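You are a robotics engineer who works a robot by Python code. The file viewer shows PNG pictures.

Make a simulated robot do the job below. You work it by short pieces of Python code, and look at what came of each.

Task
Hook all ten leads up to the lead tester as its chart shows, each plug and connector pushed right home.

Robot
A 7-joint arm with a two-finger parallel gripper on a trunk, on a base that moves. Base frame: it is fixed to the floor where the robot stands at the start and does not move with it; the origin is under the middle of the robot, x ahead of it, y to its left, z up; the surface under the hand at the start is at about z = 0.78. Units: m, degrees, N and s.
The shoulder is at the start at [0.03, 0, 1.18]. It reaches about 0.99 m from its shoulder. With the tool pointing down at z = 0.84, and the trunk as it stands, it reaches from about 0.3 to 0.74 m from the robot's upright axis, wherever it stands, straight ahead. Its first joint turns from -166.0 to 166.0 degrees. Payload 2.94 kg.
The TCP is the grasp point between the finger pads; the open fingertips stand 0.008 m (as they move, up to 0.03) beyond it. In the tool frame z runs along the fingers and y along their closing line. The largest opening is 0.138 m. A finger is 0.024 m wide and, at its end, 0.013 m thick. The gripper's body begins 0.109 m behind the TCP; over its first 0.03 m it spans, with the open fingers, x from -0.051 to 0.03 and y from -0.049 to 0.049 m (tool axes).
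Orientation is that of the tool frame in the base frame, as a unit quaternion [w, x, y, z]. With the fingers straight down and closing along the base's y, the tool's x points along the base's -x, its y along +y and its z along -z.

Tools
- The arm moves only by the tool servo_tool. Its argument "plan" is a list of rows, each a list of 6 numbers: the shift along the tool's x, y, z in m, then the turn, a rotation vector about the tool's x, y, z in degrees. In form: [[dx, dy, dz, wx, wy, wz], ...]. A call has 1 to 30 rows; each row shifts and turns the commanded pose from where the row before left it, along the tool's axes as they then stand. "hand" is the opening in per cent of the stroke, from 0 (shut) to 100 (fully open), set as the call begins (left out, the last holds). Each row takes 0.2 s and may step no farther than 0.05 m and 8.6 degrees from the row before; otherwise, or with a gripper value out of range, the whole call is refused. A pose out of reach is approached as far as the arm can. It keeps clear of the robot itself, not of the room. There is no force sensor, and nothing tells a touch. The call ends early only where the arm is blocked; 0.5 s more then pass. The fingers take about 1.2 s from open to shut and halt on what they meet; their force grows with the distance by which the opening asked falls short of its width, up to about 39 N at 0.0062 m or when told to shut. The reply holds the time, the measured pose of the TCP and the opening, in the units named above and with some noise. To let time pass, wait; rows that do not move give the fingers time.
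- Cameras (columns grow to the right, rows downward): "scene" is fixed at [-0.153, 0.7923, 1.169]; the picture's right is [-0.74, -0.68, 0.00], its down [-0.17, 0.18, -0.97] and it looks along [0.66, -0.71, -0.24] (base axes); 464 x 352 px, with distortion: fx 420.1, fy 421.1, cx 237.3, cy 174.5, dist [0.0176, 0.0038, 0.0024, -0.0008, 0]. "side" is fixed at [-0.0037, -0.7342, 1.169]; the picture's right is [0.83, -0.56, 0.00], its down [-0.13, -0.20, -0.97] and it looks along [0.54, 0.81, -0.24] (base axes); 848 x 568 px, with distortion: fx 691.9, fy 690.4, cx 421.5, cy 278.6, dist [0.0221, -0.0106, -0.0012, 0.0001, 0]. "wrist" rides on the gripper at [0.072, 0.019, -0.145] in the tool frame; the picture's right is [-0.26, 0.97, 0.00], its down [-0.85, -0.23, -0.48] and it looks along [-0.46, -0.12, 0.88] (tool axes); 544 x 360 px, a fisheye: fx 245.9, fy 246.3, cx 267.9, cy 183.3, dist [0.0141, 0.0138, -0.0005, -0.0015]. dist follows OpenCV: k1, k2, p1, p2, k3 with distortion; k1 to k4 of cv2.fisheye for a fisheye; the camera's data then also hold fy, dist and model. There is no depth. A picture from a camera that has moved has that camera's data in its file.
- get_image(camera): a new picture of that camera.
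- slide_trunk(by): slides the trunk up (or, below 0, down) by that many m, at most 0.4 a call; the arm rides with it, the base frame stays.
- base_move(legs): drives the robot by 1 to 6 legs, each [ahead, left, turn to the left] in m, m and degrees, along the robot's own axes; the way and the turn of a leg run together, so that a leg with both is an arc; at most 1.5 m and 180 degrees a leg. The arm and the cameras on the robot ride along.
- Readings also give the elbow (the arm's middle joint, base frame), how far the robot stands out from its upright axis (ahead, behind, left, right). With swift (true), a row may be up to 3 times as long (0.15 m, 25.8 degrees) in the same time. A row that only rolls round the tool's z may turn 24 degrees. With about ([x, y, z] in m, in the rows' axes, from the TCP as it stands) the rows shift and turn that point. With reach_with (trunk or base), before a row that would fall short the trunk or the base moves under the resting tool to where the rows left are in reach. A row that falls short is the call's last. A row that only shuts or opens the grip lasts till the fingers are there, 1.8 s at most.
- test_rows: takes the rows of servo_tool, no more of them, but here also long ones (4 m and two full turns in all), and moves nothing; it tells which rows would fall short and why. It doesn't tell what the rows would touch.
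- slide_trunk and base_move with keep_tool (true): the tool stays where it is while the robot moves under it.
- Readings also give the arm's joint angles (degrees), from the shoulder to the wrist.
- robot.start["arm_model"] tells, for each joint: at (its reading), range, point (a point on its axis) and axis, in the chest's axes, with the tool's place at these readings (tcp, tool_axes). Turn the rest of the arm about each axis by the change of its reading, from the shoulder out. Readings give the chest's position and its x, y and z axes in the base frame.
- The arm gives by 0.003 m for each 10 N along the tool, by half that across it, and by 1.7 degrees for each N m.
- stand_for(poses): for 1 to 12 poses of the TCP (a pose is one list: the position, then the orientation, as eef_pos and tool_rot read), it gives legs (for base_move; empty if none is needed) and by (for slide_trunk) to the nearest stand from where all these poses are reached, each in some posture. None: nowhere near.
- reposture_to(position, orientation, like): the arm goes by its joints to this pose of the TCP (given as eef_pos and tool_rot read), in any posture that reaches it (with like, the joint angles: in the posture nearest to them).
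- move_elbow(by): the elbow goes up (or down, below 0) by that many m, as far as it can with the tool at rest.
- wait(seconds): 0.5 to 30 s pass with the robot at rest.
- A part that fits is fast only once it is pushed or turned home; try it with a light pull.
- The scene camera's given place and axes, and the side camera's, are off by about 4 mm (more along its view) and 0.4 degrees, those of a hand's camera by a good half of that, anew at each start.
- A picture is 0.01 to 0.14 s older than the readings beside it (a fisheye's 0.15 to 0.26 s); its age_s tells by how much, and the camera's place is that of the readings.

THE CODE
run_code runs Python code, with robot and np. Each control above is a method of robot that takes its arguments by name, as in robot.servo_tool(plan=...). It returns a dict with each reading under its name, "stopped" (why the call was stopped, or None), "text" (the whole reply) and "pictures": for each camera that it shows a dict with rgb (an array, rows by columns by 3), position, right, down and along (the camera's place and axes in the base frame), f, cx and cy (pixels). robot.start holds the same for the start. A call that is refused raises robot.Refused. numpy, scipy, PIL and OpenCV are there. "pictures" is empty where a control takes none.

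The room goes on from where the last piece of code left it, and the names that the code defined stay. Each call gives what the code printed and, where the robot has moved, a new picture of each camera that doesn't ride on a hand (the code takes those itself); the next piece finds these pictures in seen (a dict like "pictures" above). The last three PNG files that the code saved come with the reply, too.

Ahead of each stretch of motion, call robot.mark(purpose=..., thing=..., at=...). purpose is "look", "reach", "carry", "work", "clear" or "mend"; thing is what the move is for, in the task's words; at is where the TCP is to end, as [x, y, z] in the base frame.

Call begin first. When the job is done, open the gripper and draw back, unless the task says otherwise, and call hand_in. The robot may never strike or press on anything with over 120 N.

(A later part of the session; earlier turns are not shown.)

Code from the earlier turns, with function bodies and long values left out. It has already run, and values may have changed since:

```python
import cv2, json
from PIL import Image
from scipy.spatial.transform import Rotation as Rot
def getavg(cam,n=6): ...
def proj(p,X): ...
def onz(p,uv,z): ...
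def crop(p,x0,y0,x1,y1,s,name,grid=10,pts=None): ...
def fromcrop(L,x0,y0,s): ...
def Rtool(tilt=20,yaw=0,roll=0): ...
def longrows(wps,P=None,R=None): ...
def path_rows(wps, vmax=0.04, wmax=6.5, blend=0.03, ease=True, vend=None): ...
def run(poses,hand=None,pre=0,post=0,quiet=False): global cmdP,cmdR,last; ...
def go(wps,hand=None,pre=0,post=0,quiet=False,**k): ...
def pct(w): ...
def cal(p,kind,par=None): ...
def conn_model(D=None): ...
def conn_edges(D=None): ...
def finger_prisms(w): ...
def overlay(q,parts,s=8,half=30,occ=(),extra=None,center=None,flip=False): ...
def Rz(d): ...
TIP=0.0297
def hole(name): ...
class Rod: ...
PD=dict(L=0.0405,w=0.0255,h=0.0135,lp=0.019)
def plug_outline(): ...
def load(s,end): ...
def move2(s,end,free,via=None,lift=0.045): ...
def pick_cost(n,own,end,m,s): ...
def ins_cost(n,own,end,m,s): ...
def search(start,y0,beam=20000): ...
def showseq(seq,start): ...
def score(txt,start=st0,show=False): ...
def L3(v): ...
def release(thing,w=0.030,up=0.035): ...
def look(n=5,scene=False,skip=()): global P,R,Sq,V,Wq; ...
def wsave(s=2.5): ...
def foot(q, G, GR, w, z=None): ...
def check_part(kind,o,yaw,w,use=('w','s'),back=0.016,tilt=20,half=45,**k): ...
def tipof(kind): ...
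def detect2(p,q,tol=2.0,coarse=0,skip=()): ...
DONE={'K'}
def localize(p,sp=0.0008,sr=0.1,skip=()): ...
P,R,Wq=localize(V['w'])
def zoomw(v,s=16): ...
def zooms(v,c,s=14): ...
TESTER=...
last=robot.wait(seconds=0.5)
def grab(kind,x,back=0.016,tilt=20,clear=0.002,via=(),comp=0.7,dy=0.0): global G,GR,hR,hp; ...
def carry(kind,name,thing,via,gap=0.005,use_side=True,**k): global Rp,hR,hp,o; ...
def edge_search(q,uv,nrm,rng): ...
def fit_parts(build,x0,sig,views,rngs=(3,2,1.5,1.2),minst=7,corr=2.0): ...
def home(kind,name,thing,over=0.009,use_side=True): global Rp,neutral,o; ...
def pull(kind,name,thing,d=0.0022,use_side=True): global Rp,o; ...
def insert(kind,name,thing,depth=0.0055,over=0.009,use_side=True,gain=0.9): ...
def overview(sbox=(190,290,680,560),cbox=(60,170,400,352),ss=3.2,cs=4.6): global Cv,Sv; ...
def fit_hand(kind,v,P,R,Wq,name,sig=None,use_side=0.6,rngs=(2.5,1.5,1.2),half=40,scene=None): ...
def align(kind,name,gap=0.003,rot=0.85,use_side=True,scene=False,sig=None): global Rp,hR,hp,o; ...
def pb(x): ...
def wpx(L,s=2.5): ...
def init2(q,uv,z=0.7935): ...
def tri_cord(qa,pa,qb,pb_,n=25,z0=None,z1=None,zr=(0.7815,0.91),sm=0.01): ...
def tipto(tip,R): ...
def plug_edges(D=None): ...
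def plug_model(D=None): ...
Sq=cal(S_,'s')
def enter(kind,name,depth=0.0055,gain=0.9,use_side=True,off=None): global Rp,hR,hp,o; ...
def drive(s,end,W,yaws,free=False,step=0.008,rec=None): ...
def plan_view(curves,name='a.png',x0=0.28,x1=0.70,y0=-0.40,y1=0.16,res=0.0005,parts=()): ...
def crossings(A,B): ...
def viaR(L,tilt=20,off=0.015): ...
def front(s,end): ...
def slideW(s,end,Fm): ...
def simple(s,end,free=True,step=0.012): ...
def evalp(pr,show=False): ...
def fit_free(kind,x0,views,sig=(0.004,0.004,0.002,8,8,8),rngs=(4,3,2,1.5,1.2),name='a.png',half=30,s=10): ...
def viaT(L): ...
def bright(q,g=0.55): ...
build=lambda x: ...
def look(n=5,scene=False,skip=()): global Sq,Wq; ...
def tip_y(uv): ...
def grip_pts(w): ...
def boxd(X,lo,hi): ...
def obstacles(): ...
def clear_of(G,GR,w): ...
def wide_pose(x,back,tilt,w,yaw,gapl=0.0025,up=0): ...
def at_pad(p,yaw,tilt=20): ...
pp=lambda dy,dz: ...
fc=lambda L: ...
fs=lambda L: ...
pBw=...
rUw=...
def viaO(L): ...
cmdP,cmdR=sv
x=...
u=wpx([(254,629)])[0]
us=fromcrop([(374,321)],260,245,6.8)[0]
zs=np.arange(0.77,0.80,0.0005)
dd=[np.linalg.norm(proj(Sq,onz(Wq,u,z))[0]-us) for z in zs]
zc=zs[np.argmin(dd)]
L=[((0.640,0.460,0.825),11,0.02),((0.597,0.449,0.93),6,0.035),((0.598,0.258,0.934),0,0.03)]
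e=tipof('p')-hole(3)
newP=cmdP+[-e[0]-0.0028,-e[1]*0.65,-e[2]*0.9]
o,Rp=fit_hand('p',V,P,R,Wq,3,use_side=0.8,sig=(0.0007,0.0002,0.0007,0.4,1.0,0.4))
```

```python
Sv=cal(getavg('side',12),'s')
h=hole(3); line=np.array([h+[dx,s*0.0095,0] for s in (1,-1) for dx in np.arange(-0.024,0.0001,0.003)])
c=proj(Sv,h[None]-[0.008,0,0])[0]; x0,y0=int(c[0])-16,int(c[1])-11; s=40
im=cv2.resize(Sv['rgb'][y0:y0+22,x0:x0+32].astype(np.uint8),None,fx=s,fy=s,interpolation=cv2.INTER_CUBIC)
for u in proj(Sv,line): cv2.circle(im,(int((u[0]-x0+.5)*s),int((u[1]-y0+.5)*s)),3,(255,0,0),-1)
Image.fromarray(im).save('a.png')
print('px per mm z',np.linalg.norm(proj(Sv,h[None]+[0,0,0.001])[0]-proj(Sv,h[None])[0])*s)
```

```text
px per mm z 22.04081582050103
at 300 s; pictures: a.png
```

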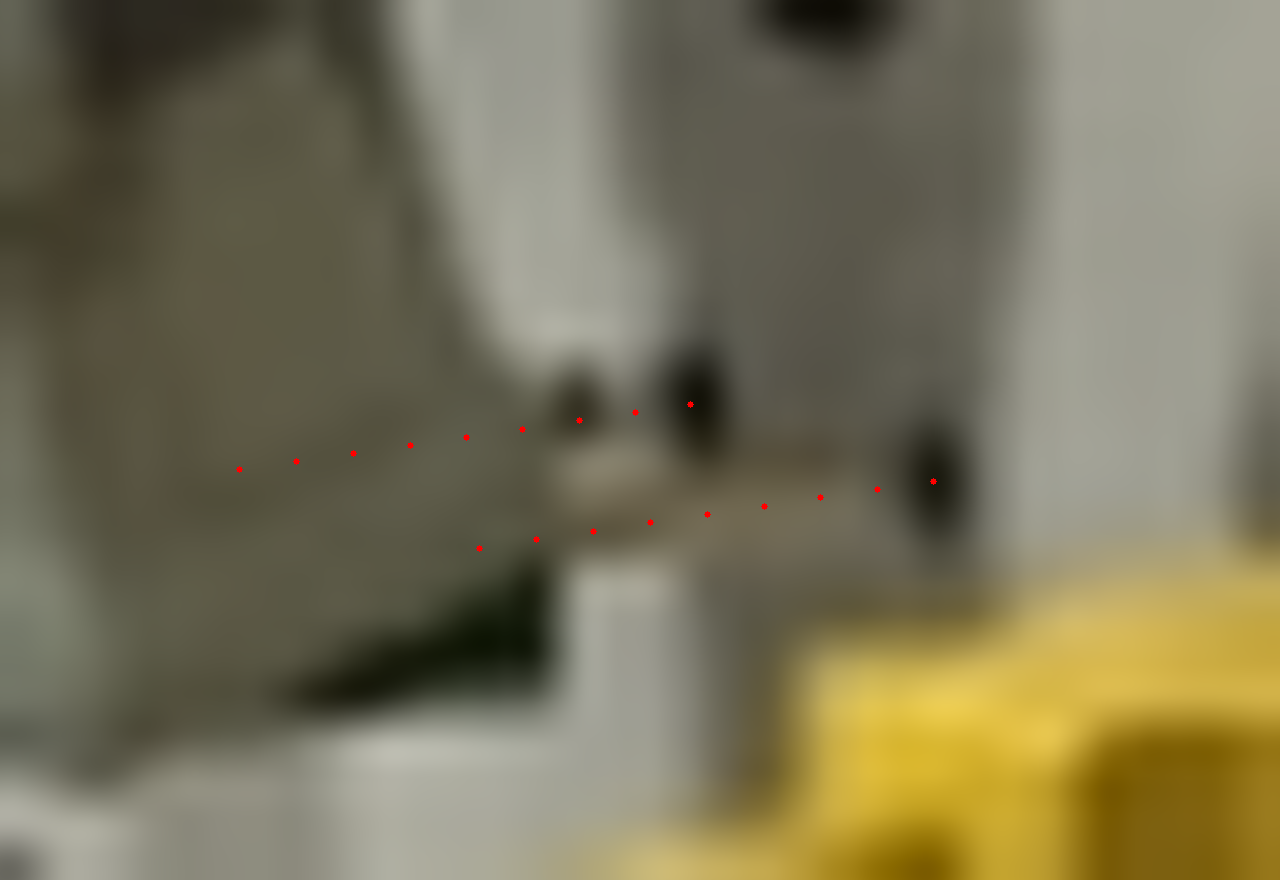

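```python
Rp=Rot.from_euler('ZYX',[-0.15,1.0,0],degrees=True)
o=hole(3)+[-0.0043,-0.0002,0.0]-Rp.apply([PD['lp'],0,0]); P=P+[-0.001,0,0.001]
insert('p',3,'green plug',depth=0.005,over=0.0098,gain=0.8)
print(cmdP,DONE)
```

```text
t 302.2 n=8 cmd [0.6301 0.2499 0.9327] err mm [-0.8 -1.3 -2.3] rot [0.   0.08 0.  ] open 27.5 
loc n=0 shift [0. 0. 0.] rms -1.00 | true-cmd [-0.03 -0.13 -2.02] [-0.11  0.09 -0.08]
  inhand change [0.62 0.   0.09] [-0.03  0.57  0.  ] med 0.25 87 | tip-hole [ 6.47  0.78 -0.98] ypr [-0.33  1.57 -0.05] | rigid [ 5.85  0.79 -0.8 ]
t 304.0 n=9 cmd [0.653  0.2499 0.9327] err mm [-9.3 -0.5 -1.3] rot [-0.13  0.77  0.09] open 27.5 
loc n=0 shift [0. 0. 0.] rms -1.00 | true-cmd [-10.64  -0.68  -0.71] [-0.19  0.89  0.03]
  inhand change [ 0.7  -0.01  0.06] [0.01 0.54 0.01] med 0.32 80 | tip-hole [18.43  0.28 -0.32] ypr [-0.19  2.33 -0.12] | rigid [17.73  0.29 -0.13]
pressed: gap 0.56
t 305.3 n=6 cmd [0.6401 0.2499 0.9327] err mm [ 2.4 -1.1 -0.8] rot [ 0.   -0.17  0.  ] open 27.5 
loc n=0 shift [0. 0. 0.] rms -1.00 | true-cmd [ 3.51 -1.45 -2.25] [-0.12 -0.19  0.01]
  inhand change [0.63 0.02 0.08] [-0.07  0.6   0.01] med 0.35 81 | tip-hole [20.19 -0.48 -1.  ] ypr [-0.28  1.32 -0.04] | rigid [19.56 -0.47 -0.8 ]
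pulled: gap -1.19 moved back -1.31
[0.6401 0.2499 0.9327] {'H', 2, 1, 4, 5, 6, 7, 'F', 9, 10, 8, 'A', 3, 'D', 'G', 'J', 'K', 'C', 'B', 'E'}
at 305 s; pictures: scene, side, a.png, w.png
```

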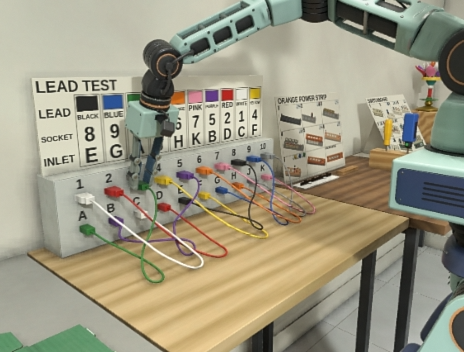

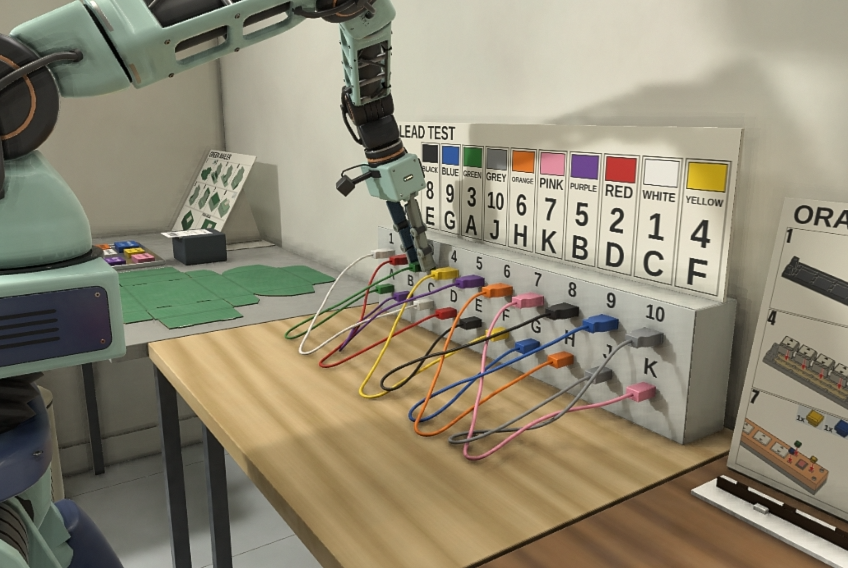

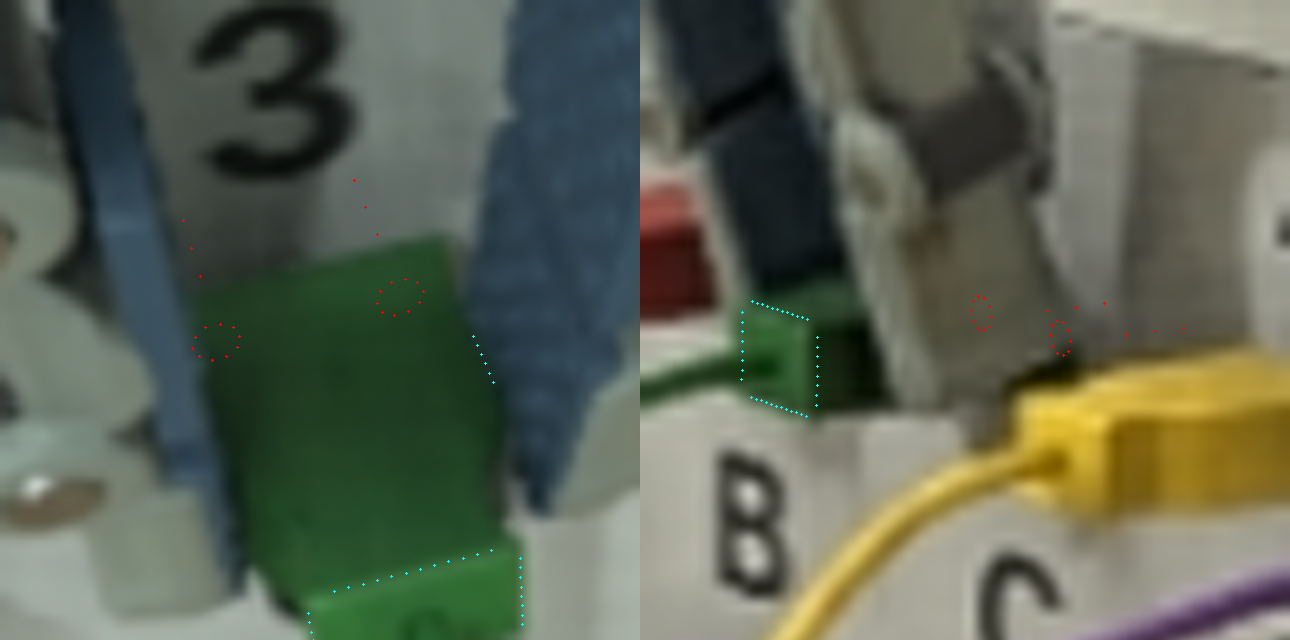

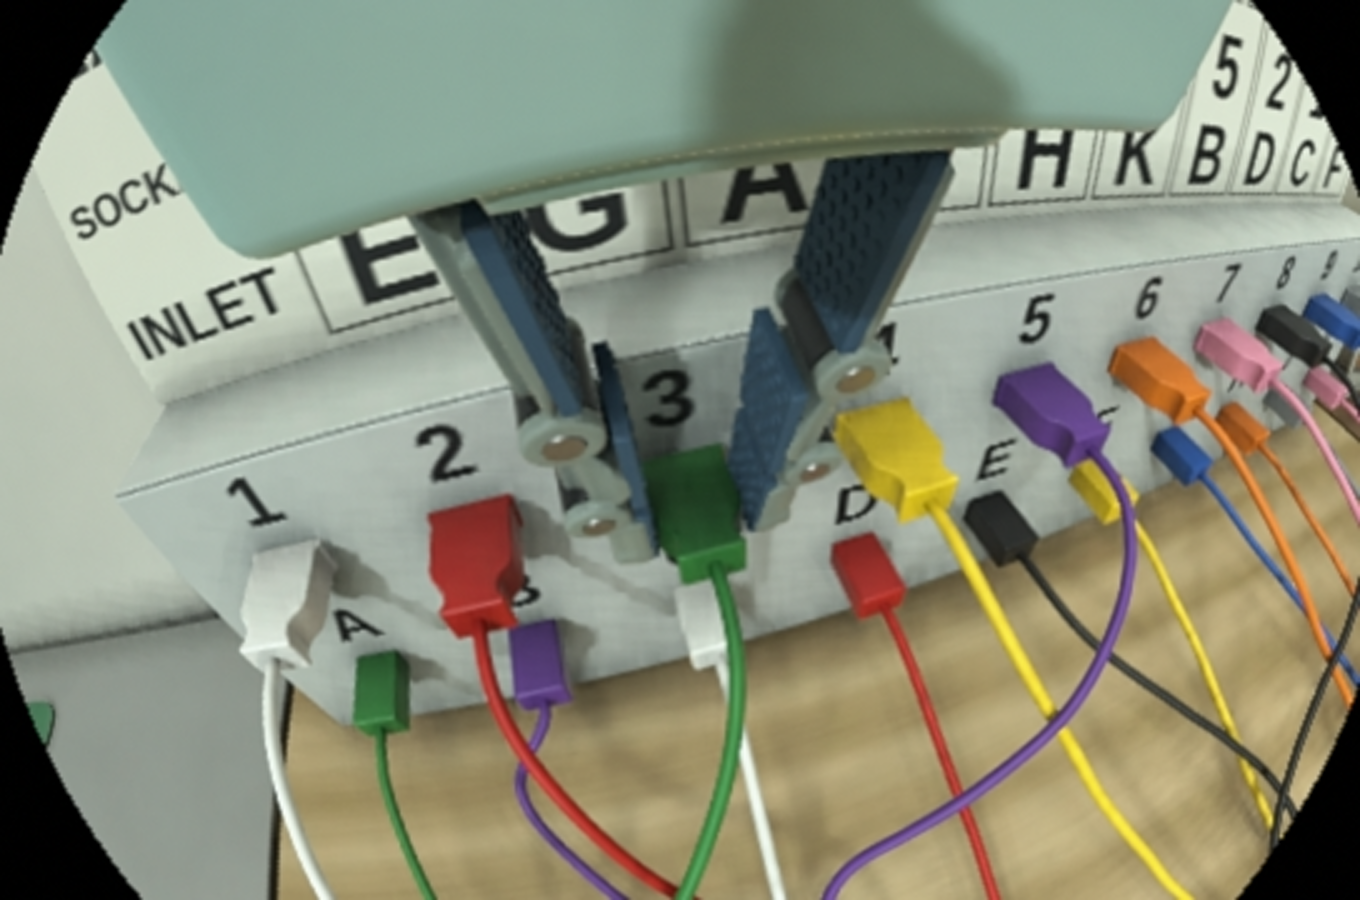

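```python
def seat_report(views_fn,names=None):
    out={}
    for name in names or (list(range(1,11))+list('ABCDEFGHJK')):
        kind='p' if isinstance(name,int) else 'c'
        E,M=(conn_edges(),conn_model()) if kind=='c' else (plug_edges(),plug_model())
        h=hole(name)
        build=lambda x:[(h+x[:3],Rot.from_euler('ZYX',x[3:6],degrees=True),E,M)]
        res=[]
        for vs in views_fn():
            try:
                x,sd,med,n=fit_parts(build,np.zeros(6),(0.003,0.0001,0.0006,0.3,0.5,0.3),vs,(2.5,1.5,1.2))
                res.append('gap %5.2f+-%.2f dz %5.2f med %.2f n%3d'%(-x[0]*1000,sd[0]*1000,x[2]*1000,med,n))
            except Exception as ex: res.append('-- '+str(ex)[:20])
        print('%3s'%name,' | '.join(res))
Sv=cal(getavg('side',12),'s'); Cv=cal(getavg('scene',12),'c')
occ=[(P,R,finger_prisms(last['opening'])),TESTER]
seat_report(lambda:[[(Sv,occ,1)],[(Sv,occ,1),(Cv,occ,1)]])
crop(Sv,360,235,690,420,4.6,'b.png',50)
```

```text
1 gap -0.46+-0.53 dz -0.09 med 0.18 n 76 | gap -0.53+-0.45 dz -0.18 med 0.17 n152
  2 gap -0.23+-0.49 dz -0.13 med 0.12 n 59 | gap -0.11+-0.46 dz -0.12 med 0.14 n132
  3 gap  0.03+-0.46 dz  0.14 med 0.09 n 37 | gap -0.11+-0.42 dz  0.07 med 0.15 n 88
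  4 gap -0.44+-0.51 dz  0.01 med 0.21 n 76 | gap -0.51+-0.44 dz -0.04 med 0.23 n152
  5 gap -0.91+-0.58 dz -0.19 med 0.18 n 74 | gap  0.25+-0.76 dz -0.15 med 0.21 n145
  6 gap -0.15+-0.46 dz -0.13 med 0.19 n 74 | gap -0.21+-0.43 dz -0.17 med 0.20 n151
  7 gap -0.68+-0.43 dz -0.30 med 0.18 n 71 | gap -0.49+-0.41 dz -0.31 med 0.24 n144
  8 gap -0.21+-0.49 dz -0.08 med 0.14 n 70 | gap -0.21+-0.46 dz -0.06 med 0.15 n138
  9 gap  0.18+-0.62 dz -0.02 med 0.12 n 75 | gap -0.15+-0.54 dz -0.01 med 0.16 n149
 10 gap  0.00+-0.46 dz -0.26 med 0.17 n 69 | gap -0.05+-0.43 dz -0.23 med 0.19 n144
  A gap  0.47+-0.51 dz -0.08 med 0.10 n 99 | gap  0.34+-0.47 dz -0.18 med 0.18 n196
  B gap  0.97+-0.51 dz  0.14 med 0.23 n116 | gap  1.24+-0.46 dz  0.19 med 0.24 n231
  C gap  0.25+-0.46 dz  0.07 med 0.16 n117 | gap  0.15+-0.55 dz  0.03 med 0.21 n197
  D gap  0.74+-0.86 dz  0.17 med 0.15 n 97 | gap  0.00+-0.62 dz  0.13 med 0.16 n194
  E gap  0.22+-0.51 dz  0.20 med 0.11 n 98 | gap  0.14+-0.49 dz  0.25 med 0.20 n195
  F gap -0.28+-0.47 dz  0.16 med 0.29 n 95 | gap -0.39+-0.46 dz  0.05 med 0.27 n196
  G gap  0.22+-0.42 dz -0.09 med 0.18 n100 | gap  0.11+-0.40 dz -0.13 med 0.18 n198
  H gap  0.87+-0.51 dz -0.09 med 0.18 n 99 | gap  0.57+-0.51 dz -0.12 med 0.22 n199
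  J gap  0.51+-0.36 dz -0.11 med 0.18 n119 | gap  0.53+-0.34 dz -0.13 med 0.25 n234
  K gap  0.57+-0.43 dz -0.29 med 0.25 n 92 | gap  0.53+-0.41 dz -0.29 med 0.30 n189
at 305 s; pictures: b.png
```

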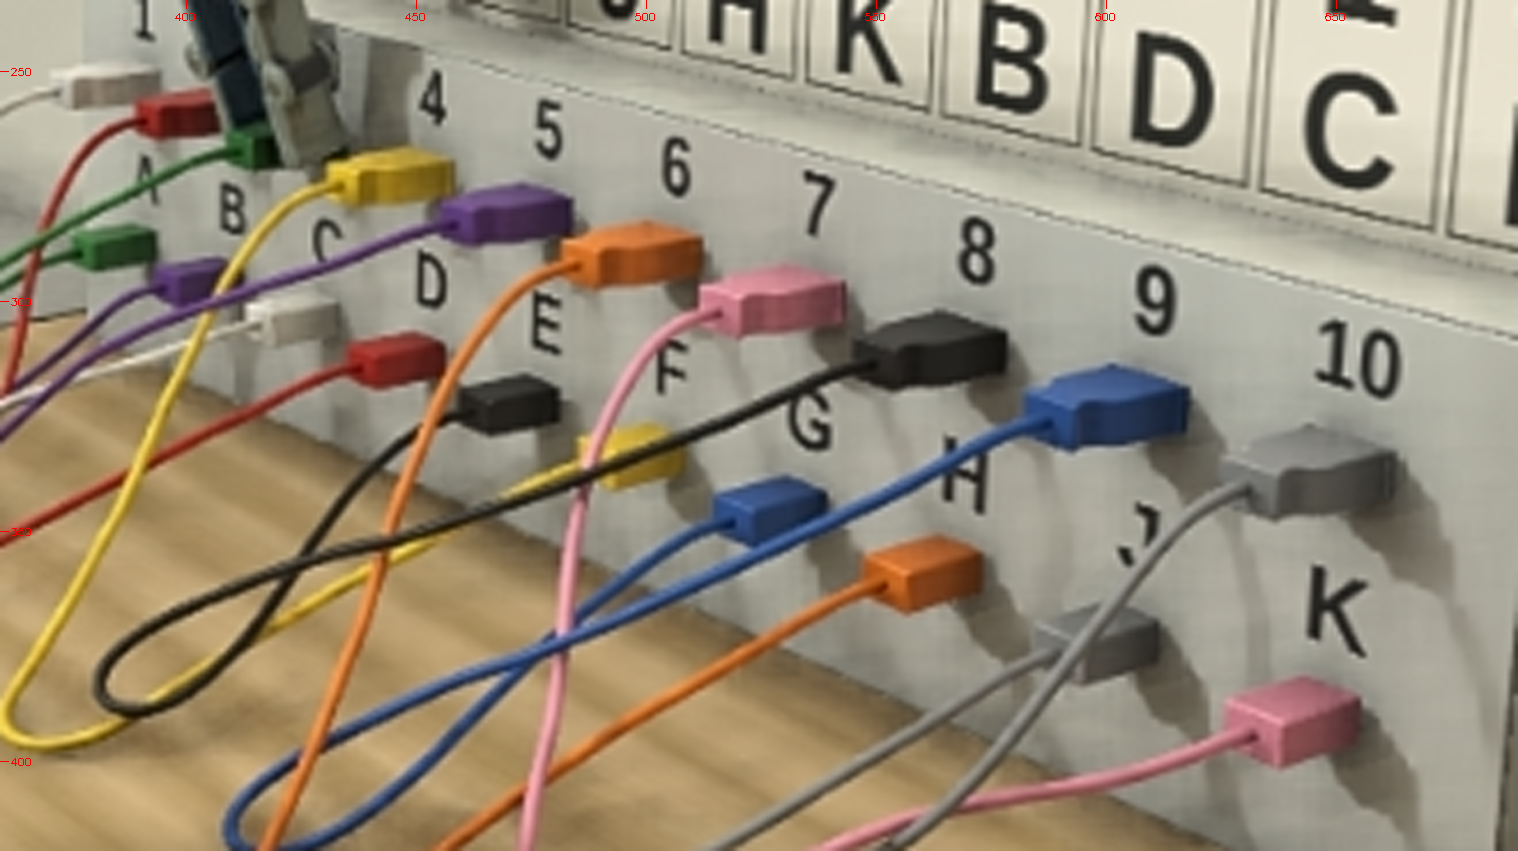

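```python
look(10)
occ=[(P,R,finger_prisms(last['opening'])),TESTER]
ims=[]
for name in ['A','B','C','D','E','F',1,2,4,5]:
    kind='p' if isinstance(name,int) else 'c'
    E,M=(conn_edges(),conn_model()) if kind=='c' else (plug_edges(),plug_model())
    h=hole(name)
    build=lambda x:[(h+x[:3],Rot.from_euler('ZYX',x[3:6],degrees=True),E,M)]
    x,sd,med,n=fit_parts(build,np.zeros(6),(0.003,0.002,0.00005,1,1,0.3),[(Wq,occ,1)],(3,2,1.5,1.2))
    print(name,'gap %.2f dy %.2f dz %.2f'%(-x[0]*1000,x[1]*1000,x[2]*1000),np.round(x[3:],1),'med %.2f'%med,n)
    if name in 'A B C D'.split(): ims.append(overlay(Wq,build(x),8,26,occ,flip=True))
Image.fromarray(np.hstack(ims)).save('a.png')
ims=[]
for name in 'ABCD':
    h=hole(name); ims.append(overlay(Sv,[(h,Rot.identity(),conn_edges(),conn_model())],13,16,occ))
Image.fromarray(np.hstack(ims)).save('b.png')
```

```text
loc n=0 shift [0. 0. 0.] rms -1.00 | true-cmd [ 3.51 -1.45 -2.25] [-0.12 -0.19  0.01]
A gap -0.25 dy -0.62 dz -0.00 [ 0.1 -0.9 -0.1] med 0.31 98
B gap 0.05 dy -1.22 dz 0.00 [ 0.6 -0.8  0. ] med 0.21 91
C gap -0.24 dy -0.40 dz 0.00 [-0.5 -0.5 -0.1] med 0.41 96
D gap -0.94 dy -0.44 dz -0.00 [-0.1 -0.6 -0. ] med 0.31 75
E gap -1.18 dy -0.69 dz -0.00 [ 0.1 -0.2  0. ] med 0.33 67
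F gap -0.53 dy -0.23 dz -0.00 [-0.4 -0.1 -0. ] med 0.27 95
1 gap -0.97 dy -0.33 dz 0.00 [ 0.6 -0.8  0.1] med 0.13 74
2 gap -1.01 dy -0.73 dz -0.00 [ 1.3 -1.1 -0. ] med 0.26 71
4 gap -0.65 dy -0.33 dz 0.00 [-0.8 -0.7 -0. ] med 0.19 56
5 gap -0.92 dy -0.90 dz -0.00 [-0.3 -0.2  0. ] med 0.24 76
at 305 s; pictures: a.png, b.png
```

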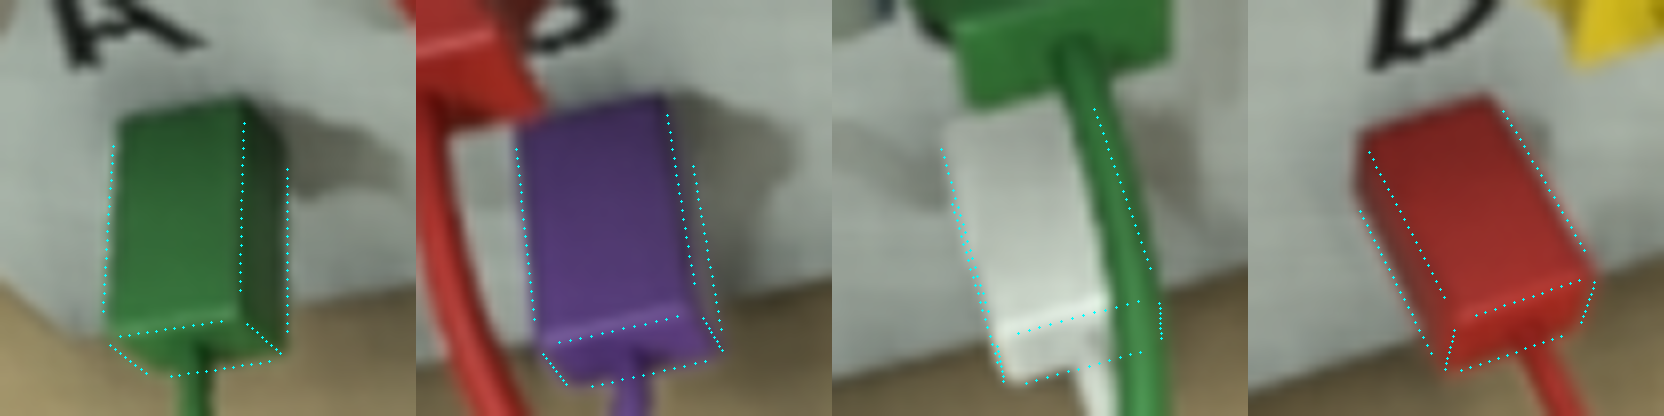

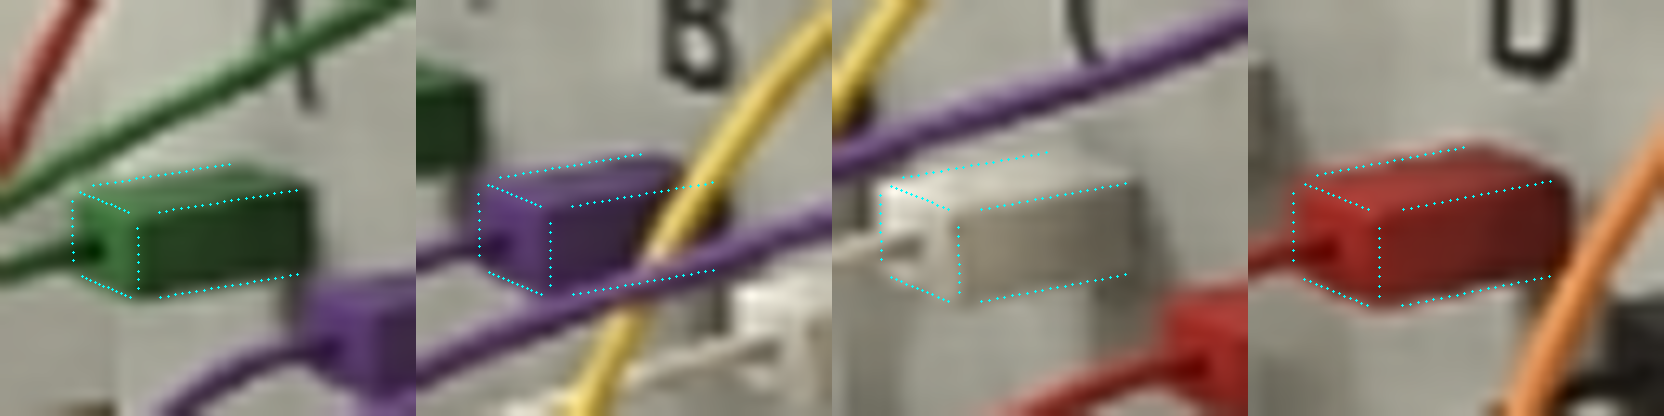

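```python
from scipy.ndimage import map_coordinates, gaussian_filter1d
Wa=getavg('wrist',16); q=dict(Wq); q['rgb']=Wa['rgb']
def prof(q,pts_fn,ts,ss):
    img=q['rgb'].astype(float); out=[]
    for t in ts:
        uv=proj(q,np.array([pts_fn(t,s) for s in ss]))
        out.append([map_coordinates(img[...,k],[uv[:,1],uv[:,0]],order=3,mode='nearest',prefilter=False).mean() for k in range(3)])
    return np.array(out)
ts=np.arange(-0.036,0.005,0.0001); panels=[]
for name,ss in [('A',(-.006,.006)),('B',(-.007,.003)),('C',(0.002,.007)),('D',(-.006,.006)),('E',(-.006,.006)),('F',(0.003,.008))]:
    h=hole(name); pr=prof(q,lambda t,s:h+[t,s-0.0005,0.0065],ts,np.linspace(*ss,12))
    Yl=pr@[0.299,0.587,0.114]; g=np.gradient(gaussian_filter1d(Yl,3))
    m=(ts>-0.003); i=np.argmax(np.abs(g)*m); m2=(ts<-0.0285)&(ts>-0.033); j=np.argmax(np.abs(g)*m2)
    print(name,'front edge %.2f'%(ts[i]*1000),'rear edge+31 %.2f'%(ts[j]*1000+31))
    im=np.full((200,len(ts)*2,3),255,np.uint8)
    for k in range(len(ts)-1): cv2.line(im,(2*k,199-int(Yl[k]*0.78)),(2*k+2,199-int(Yl[k+1]*0.78)),(0,0,0),1)
    for t in (-0.031,0): cv2.line(im,(int((t-ts[0])*20000),0),(int((t-ts[0])*20000),199),(255,0,0))
    cv2.putText(im,name,(5,20),0,0.7,(0,0,255)); panels.append(im)
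Image.fromarray(np.vstack(panels)).save('a.png')
c=proj(q,hole('B')[None])[0]
sub=q['rgb'][int(c[1])-45:int(c[1])+25,int(c[0])-165:int(c[0])+85][::-1,::-1]
Image.fromarray(cv2.resize(np.ascontiguousarray(sub).astype(np.uint8),None,fx=6.4,fy=6.4,interpolation=cv2.INTER_CUBIC)).save('b.png')
```

```text
A front edge 0.90 rear edge+31 -0.50
B front edge 0.30 rear edge+31 -0.70
C front edge 0.30 rear edge+31 -0.20
D front edge 0.90 rear edge+31 0.00
E front edge 0.70 rear edge+31 -1.50
F front edge -0.20 rear edge+31 -0.40
at 305 s; pictures: a.png, b.png
```

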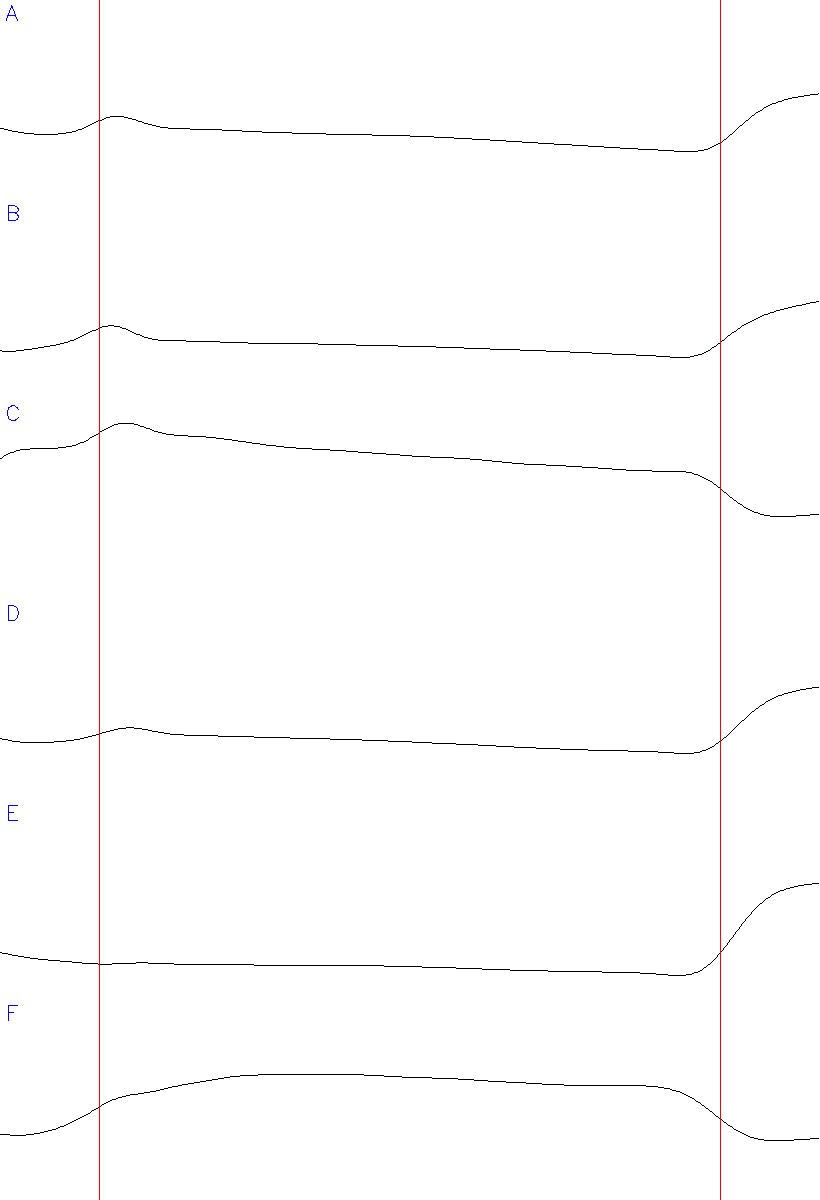

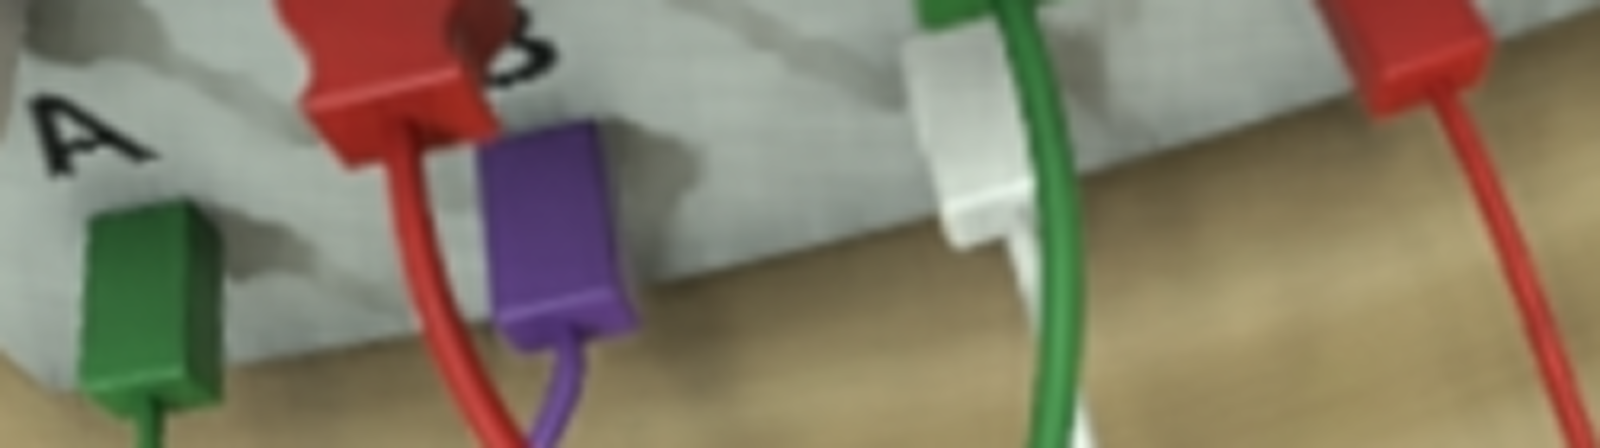

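```python
Sv=cal(getavg('side',24),'s'); q=Sv
ts=np.arange(-0.005,0.005,0.0001); rows=[]
for name in 'ABCDEFGHJK':
    h=hole(name); res=[]; ims=[]
    for base,zs in [([-0.031,-0.0097,0],(-0.0045,0.003)),([-0.031,0.0097,0],(0.002,0.005)),([0,-0.0097,0],(-0.004,0.004))]:
        pr=prof(q,lambda t,s:h+base+[t,0,s],ts,np.linspace(*zs,10))
        Yl=pr@[0.299,0.587,0.114]; g=np.gradient(gaussian_filter1d(Yl,4)); g[:15]=0; g[-15:]=0
        i=np.argmax(np.abs(g)); res.append('%5.2f (%4.0f)'%(-ts[i]*1000,g[i]*40))
    print(name,'out by: rear-right %s rear-left %s front-right %s'%tuple(res))
    rows.append(overlay(Sv,[(h,Rot.identity(),conn_edges(),conn_model())],8,20,occ))
Image.fromarray(np.vstack([np.hstack(rows[:5]),np.hstack(rows[5:])])).save('a.png')
```

```text
A out by: rear-right  0.60 ( -33) rear-left -0.20 ( -34) front-right  0.30 (  94)
B out by: rear-right  1.20 ( -21) rear-left  3.50 ( -48) front-right  0.50 (  58)
C out by: rear-right  0.40 ( -33) rear-left  0.90 ( 130) front-right -0.70 (  41)
D out by: rear-right  2.00 ( -14) rear-left  0.40 ( -11) front-right -0.10 ( 104)
E out by: rear-right  1.70 ( -19) rear-left  0.10 ( -58) front-right -0.00 (  76)
F out by: rear-right  0.30 ( -29) rear-left -0.00 (  93) front-right -3.40 (  45)
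G out by: rear-right  0.50 ( -17) rear-left  0.30 ( -18) front-right -0.20 (  57)
H out by: rear-right  0.70 ( -30) rear-left -1.80 (  23) front-right -3.40 (  42)
J out by: rear-right -0.20 ( -42) rear-left  1.50 (  22) front-right -3.40 (  41)
K out by: rear-right  0.30 ( -51) rear-left  3.50 (  12) front-right -0.70 (  38)
at 305 s; pictures: a.png
```

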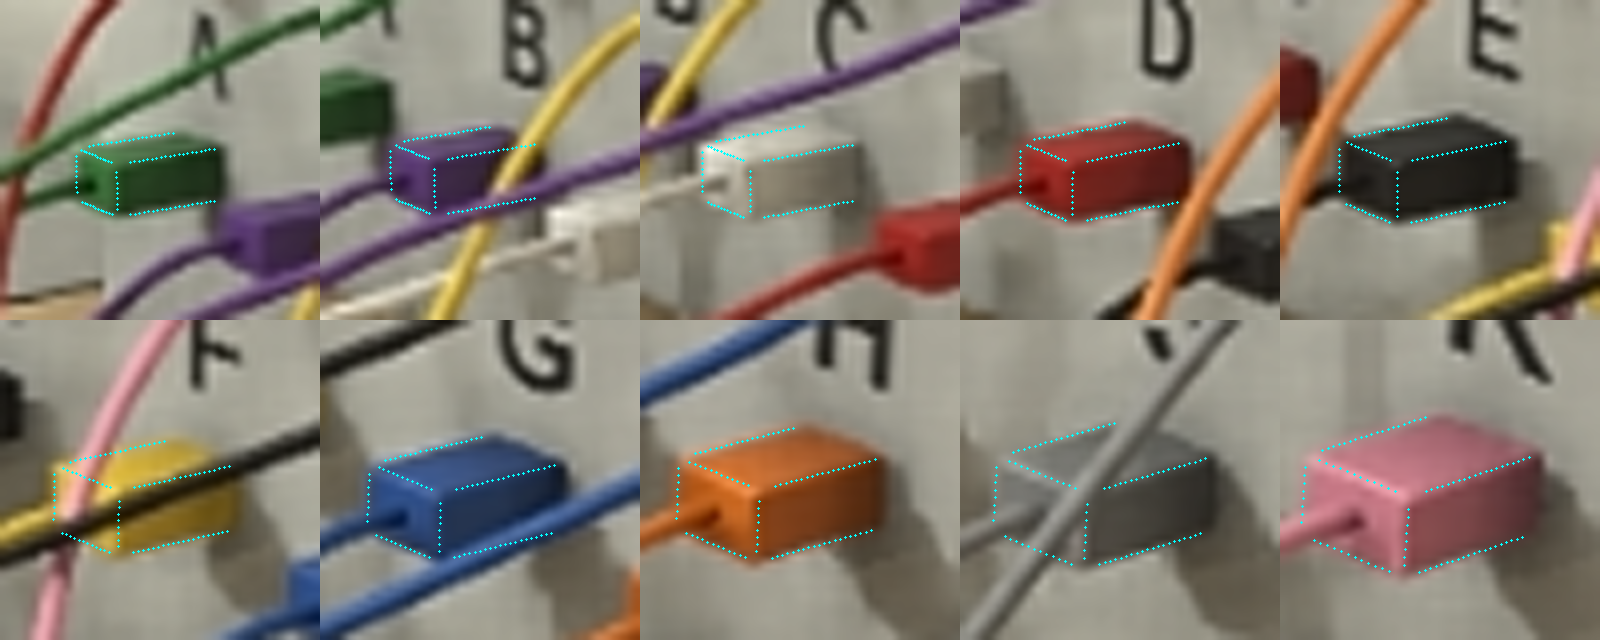

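```python
RB=Rtool(42,0); TB=np.array([0.6555,hole('B')[1],0.8318]); GB=tipto(TB,RB); Z=RB.apply([0,0,1])
up=cmdP+cmdR.apply([0,0,-0.03])
wps=viaT([((0.600,0.275,0.945),32,0)])+[(GB-Z*0.135,RB,0.02),(GB-Z*0.024,RB)]
print(robot.test_rows(plan=longrows([(up,cmdR)]+[w[:2] for w in wps]+[(GB,RB),(GB+[0.009,0,0],RB),(GB-Z*0.2,RB)]))['text'][:600])
sv=(cmdP,cmdR); cmdP=up
rows=path_rows(wps,vmax=0.03); cmdP,cmdR=sv
cords={'red':rUw}
fc=lambda L:fromcrop(L,0,0,1)
look(6)
rU2=tri_cord(Wq,wpx([(482,628),(487,670),(505,720),(540,770),(585,825),(630,865),(672,893)]),Sv,fromcrop([(140,122),(105,130),(75,158),(52,205),(36,270),(22,340),(10,385)],360,235,4.6),n=12,z0=0.904)
gU2=tri_cord(Wq,wpx([(714,570),(728,620),(738,690),(733,750),(716,820),(690,890)]),Sv,fromcrop([(238,152),(190,168),(130,198),(70,228),(0,265)],360,235,4.6),n=10,z0=0.904)
print(np.round(rU2,3).tolist()); print(np.round(gU2,3).tolist())
dn=lambda X:np.stack([np.interp(np.linspace(0,len(X)-1,200),np.arange(len(X)),X[:,k]) for k in range(3)],1)
from scipy.spatial import cKDTree
for p,r in rows+[(GB,RB)]:
    X=p+r.apply(grip_pts(0.031))
    print(np.round(p+r.apply([0,0,TIP]),3),[(float(a),b) for a,b in clear_of(p,r,0.031)[:2]],[round(cKDTree(dn(c)).query(X)[0].min()*1000,1) for c in (rU2,gU2,pBw)])
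```

```text
every row is in reach
loc n=0 shift [0. 0. 0.] rms -1.00 | true-cmd [ 3.51 -1.45 -2.25] [-0.12 -0.19  0.01]
[[0.628, 0.315, 0.904], [0.618, 0.314, 0.904], [0.609, 0.313, 0.903], [0.602, 0.312, 0.9], [0.596, 0.309, 0.897], [0.59, 0.306, 0.893], [0.584, 0.303, 0.888], [0.579, 0.301, 0.881], [0.573, 0.298, 0.873], [0.568, 0.294, 0.864], [0.563, 0.29, 0.855], [0.558, 0.284, 0.849]]
[[0.629, 0.249, 0.904], [0.618, 0.249, 0.902], [0.608, 0.25, 0.9], [0.6, 0.251, 0.896], [0.591, 0.254, 0.893], [0.584, 0.258, 0.888], [0.576, 0.262, 0.884], [0.569, 0.267, 0.88], [0.562, 0.272, 0.875], [0.554, 0.278, 0.87]]
[0.631 0.256 0.936] [(22.9, '3t'), (25.7, '3r')] [np.float64(39.6), np.float64(29.4), np.float64(102.8)]
[0.612 0.268 0.941] [(34.9, '3r'), (35.2, '3t')] [np.float64(36.8), np.float64(35.9), np.float64(108.3)]
[0.592 0.286 0.941] [(45.0, '2r'), (45.4, '3r')] [np.float64(39.3), np.float64(41.8), np.float64(113.6)]
[0.574 0.306 0.935] [(51.8, '2r'), (56.1, '2t')] [np.float64(44.7), np.float64(46.7), np.float64(115.4)]
[0.581 0.317 0.915] [(37.0, '2r'), (42.0, '2t')] [np.float64(21.9), np.float64(33.6), np.float64(94.9)]
[0.6   0.317 0.893] [(17.2, '2r'), (21.3, '2t')] [np.float64(3.5), np.float64(28.2), np.float64(66.3)]
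[0.62  0.317 0.871] [(14.2, '2t'), (15.7, '2r')] [np.float64(3.3), np.float64(17.8), np.float64(38.7)]
[0.633 0.317 0.857] [(14.2, '2t'), (15.7, '2r')] [np.float64(3.4), np.float64(19.8), np.float64(22.4)]
[0.639 0.317 0.85 ] [(10.6, 'B'), (14.2, '2t')] [np.float64(3.0), np.float64(16.3), np.float64(16.3)]
[0.656 0.317 0.832] [(5.8, 'B'), (5.8, 'face')] [np.float64(3.0), np.float64(18.5), np.float64(13.5)]
at 305 s; pictures: scene, side
```

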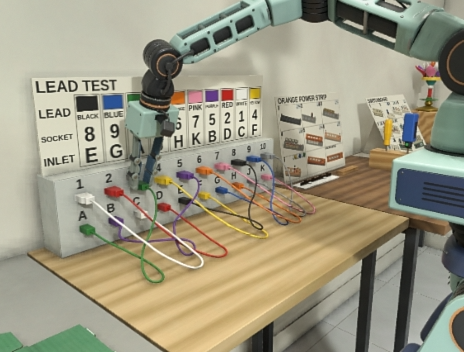

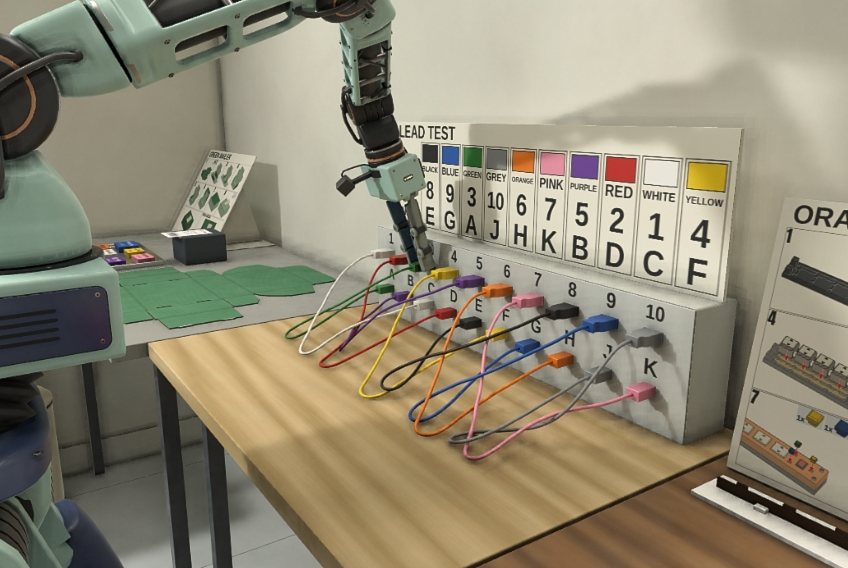

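```python
RB=Rtool(39,0); GB=tipto(TB,RB); Z=RB.apply([0,0,1])
wps=viaT([((0.605,0.272,0.943),31,0)])+[(GB-Z*0.128+[0,-0.007,0],RB,0.02),(GB-Z*0.06+[0,-0.005,0],RB,0.02),(GB-Z*0.022,RB)]
sv=(cmdP,cmdR); cmdP=up
rows=path_rows(wps,vmax=0.028); cmdP,cmdR=sv
worst=min(clear_of(p,r,0.036)[0][0] for p,r in rows+[(GB,RB)]); wc=min(cKDTree(dn(rU2)).query(p+r.apply(grip_pts(0.036)))[0].min() for p,r in rows+[(GB,RB)])
print(worst,wc,[(float(a),b) for a,b in clear_of(GB,RB,0.02)[:3]])
if worst>4.5 and wc>0.004:
    release('green plug',w=0.037,up=0.03)
    robot.mark(purpose='reach',thing='purple connector, to press it right home',at=L3(GB))
    go(wps,hand=pct(0.036),post=3,vmax=0.028)
    look(6); wsave()
    occ=[(P,R,finger_prisms(last['opening'])),TESTER]
    xb=fit_free('c',np.r_[hole('B'),0,0,0],[(Wq,occ,1)],sig=(0.003,0.003,0.003,1,0.5,0.3),half=40,s=9)
    print((xb[:3]-hole('B'))*1000)
```

```text
5.4 0.006974234694013833 [(0.3, 'B'), (5.4, 'face'), (8.0, 'Br')]
t 306.7 n=4 cmd [0.6299 0.2499 0.9609] err mm [-1.  -1.1 -0.9] rot [ 0.   -0.17  0.  ] open 36.3 
t 309.2 n=12 cmd [0.623  0.3168 0.872 ] err mm [-0.5 -0.1 -0.4] rot [-0.04 -0.15  0.11] open 36.3 
loc n=0 shift [0. 0. 0.] rms -1.00 | true-cmd [-0.22  0.62 -0.96] [-0.06 -0.28  0.06]
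part [0.6713 0.3172 0.8338] ypr [-0.5  0.  -0.1] sd [1.51 0.34 1.07] [0.6 0.5 0.3] med 0.32 98
[ 1.0521  0.4688 -0.3773]
at 309 s; pictures: scene, side, w.png, a.png
```

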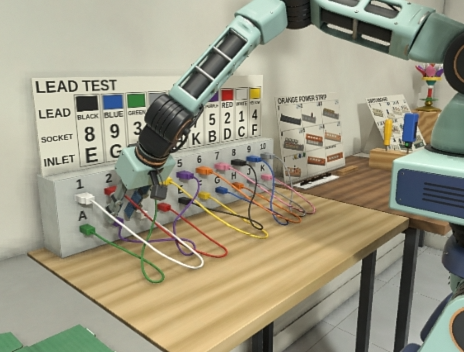

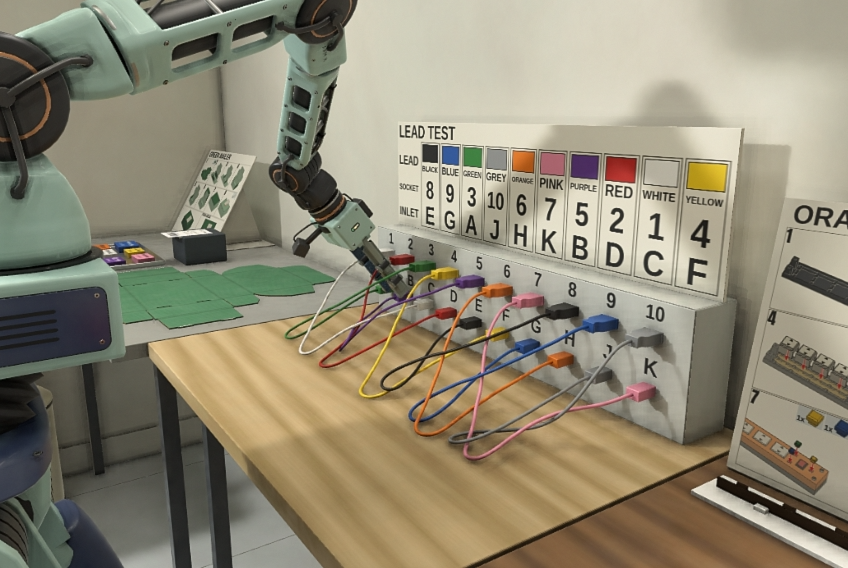

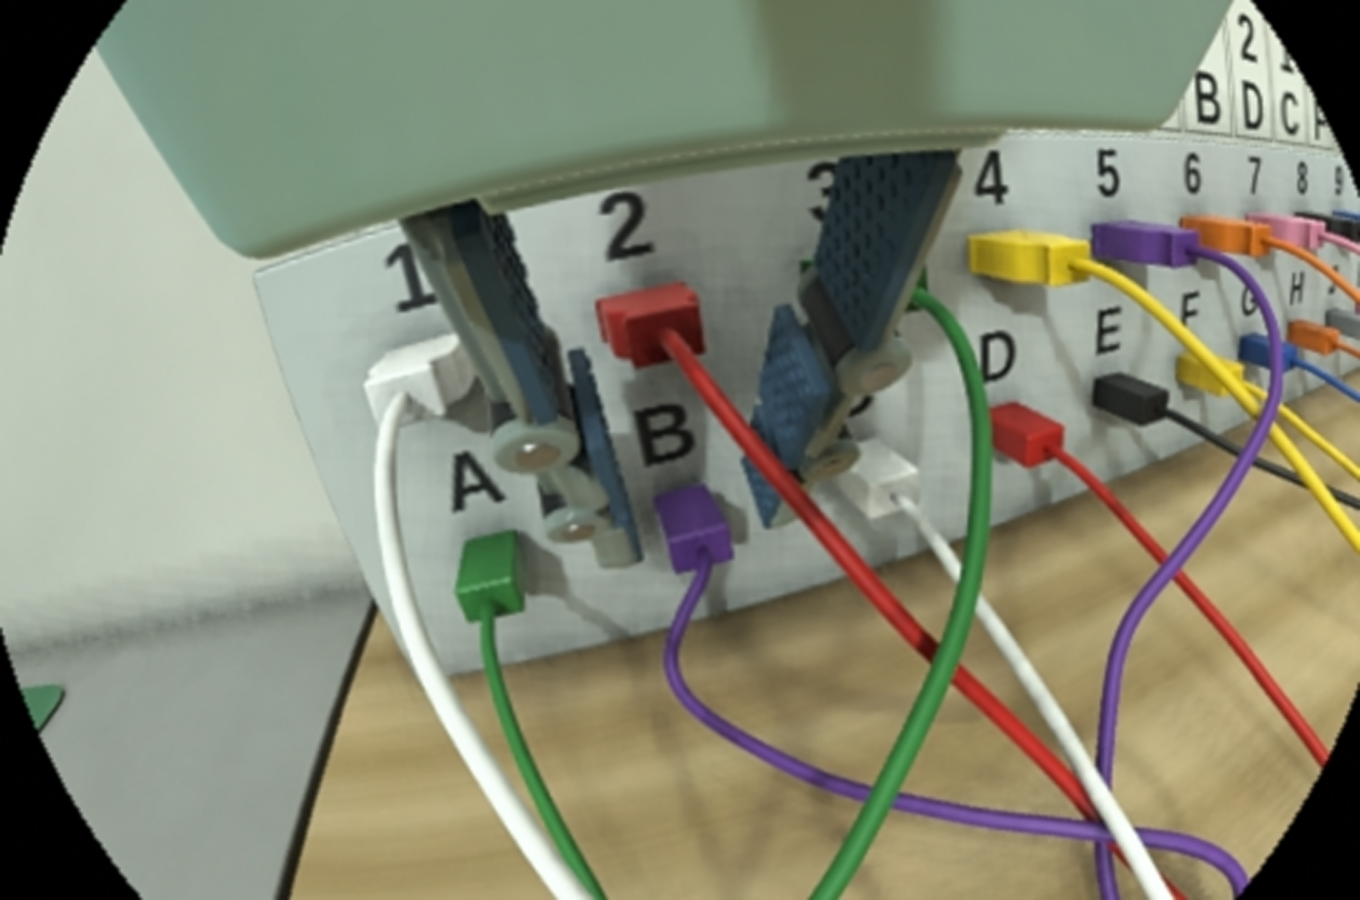

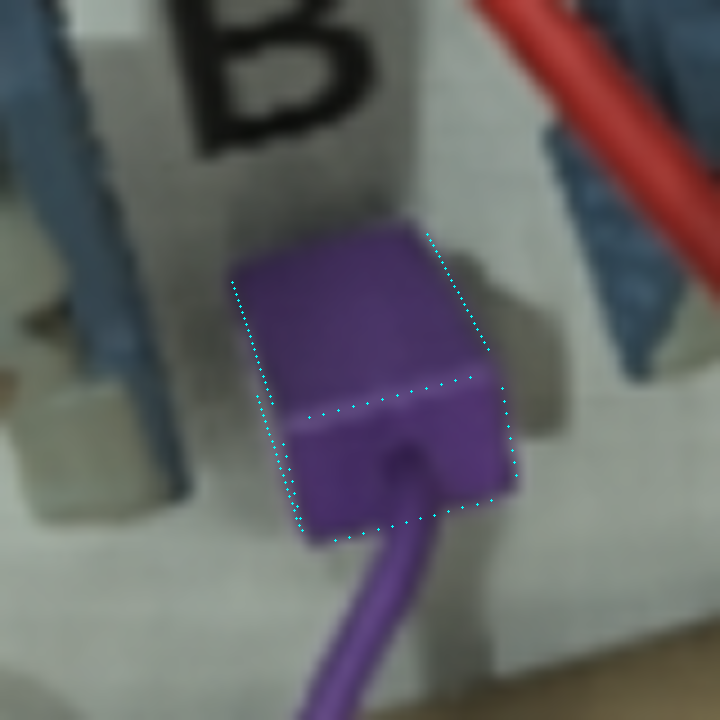

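```python
go([(GB+[0.0003,0.0,0.0003],RB)],vmax=0.02)
run([],hand=0,pre=1,post=1)
look(8); I0=V['w']['rgb'].astype(np.float32).copy(); P0=P.copy(); c0=cmdP.copy(); print('open',last['opening'])
if 0.0185<last['opening']<0.022:
    robot.mark(purpose='work',thing='push the purple connector right home in inlet B',at=L3(c0))
    run([(c0+[d_,0,0],cmdR) for d_ in (0.003,0.0065,0.0095)],post=3)
    look(8); I1=V['w']['rgb'].astype(np.float32).copy(); P1=P.copy()
wsave()
c=proj(Wq,(hole('B')+[0,0,0.012])[None])[0]; xa,ya=int(c[0])-40,int(c[1])-45
Image.fromarray(np.hstack([cv2.resize(np.ascontiguousarray(I[ya:ya+80,xa:xa+80][::-1,::-1]).astype(np.uint8),None,fx=9,fy=9,interpolation=cv2.INTER_CUBIC) for I in (I0,I1)])).save('a.png')
```

```text
t 310.3 n=3 cmd [0.6371 0.3168 0.8552] err mm [ 1.1  0.2 -1.8] rot [-0.04 -0.15  0.11] open 36.3 
t 311.2 n=2 cmd [0.6371 0.3168 0.8552] err mm [ 1.2  0.5 -2. ] rot [-0.04 -0.15  0.11] open 19.7 
loc n=0 shift [0. 0. 0.] rms -1.00 | true-cmd [-0.24 -0.6  -1.89] [-0.  -0.2  0.1]
open 0.0197
t 312.5 n=6 cmd [0.6466 0.3168 0.8552] err mm [-8.6 -0.9 -0.6] rot [-0.07  0.57 -0.15] open 19.7 
loc n=0 shift [0. 0. 0.] rms -1.00 | true-cmd [-8.78  1.39 -0.15] [-0.08  0.46 -0.06]
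at 313 s; pictures: scene, side, w.png, a.png
```

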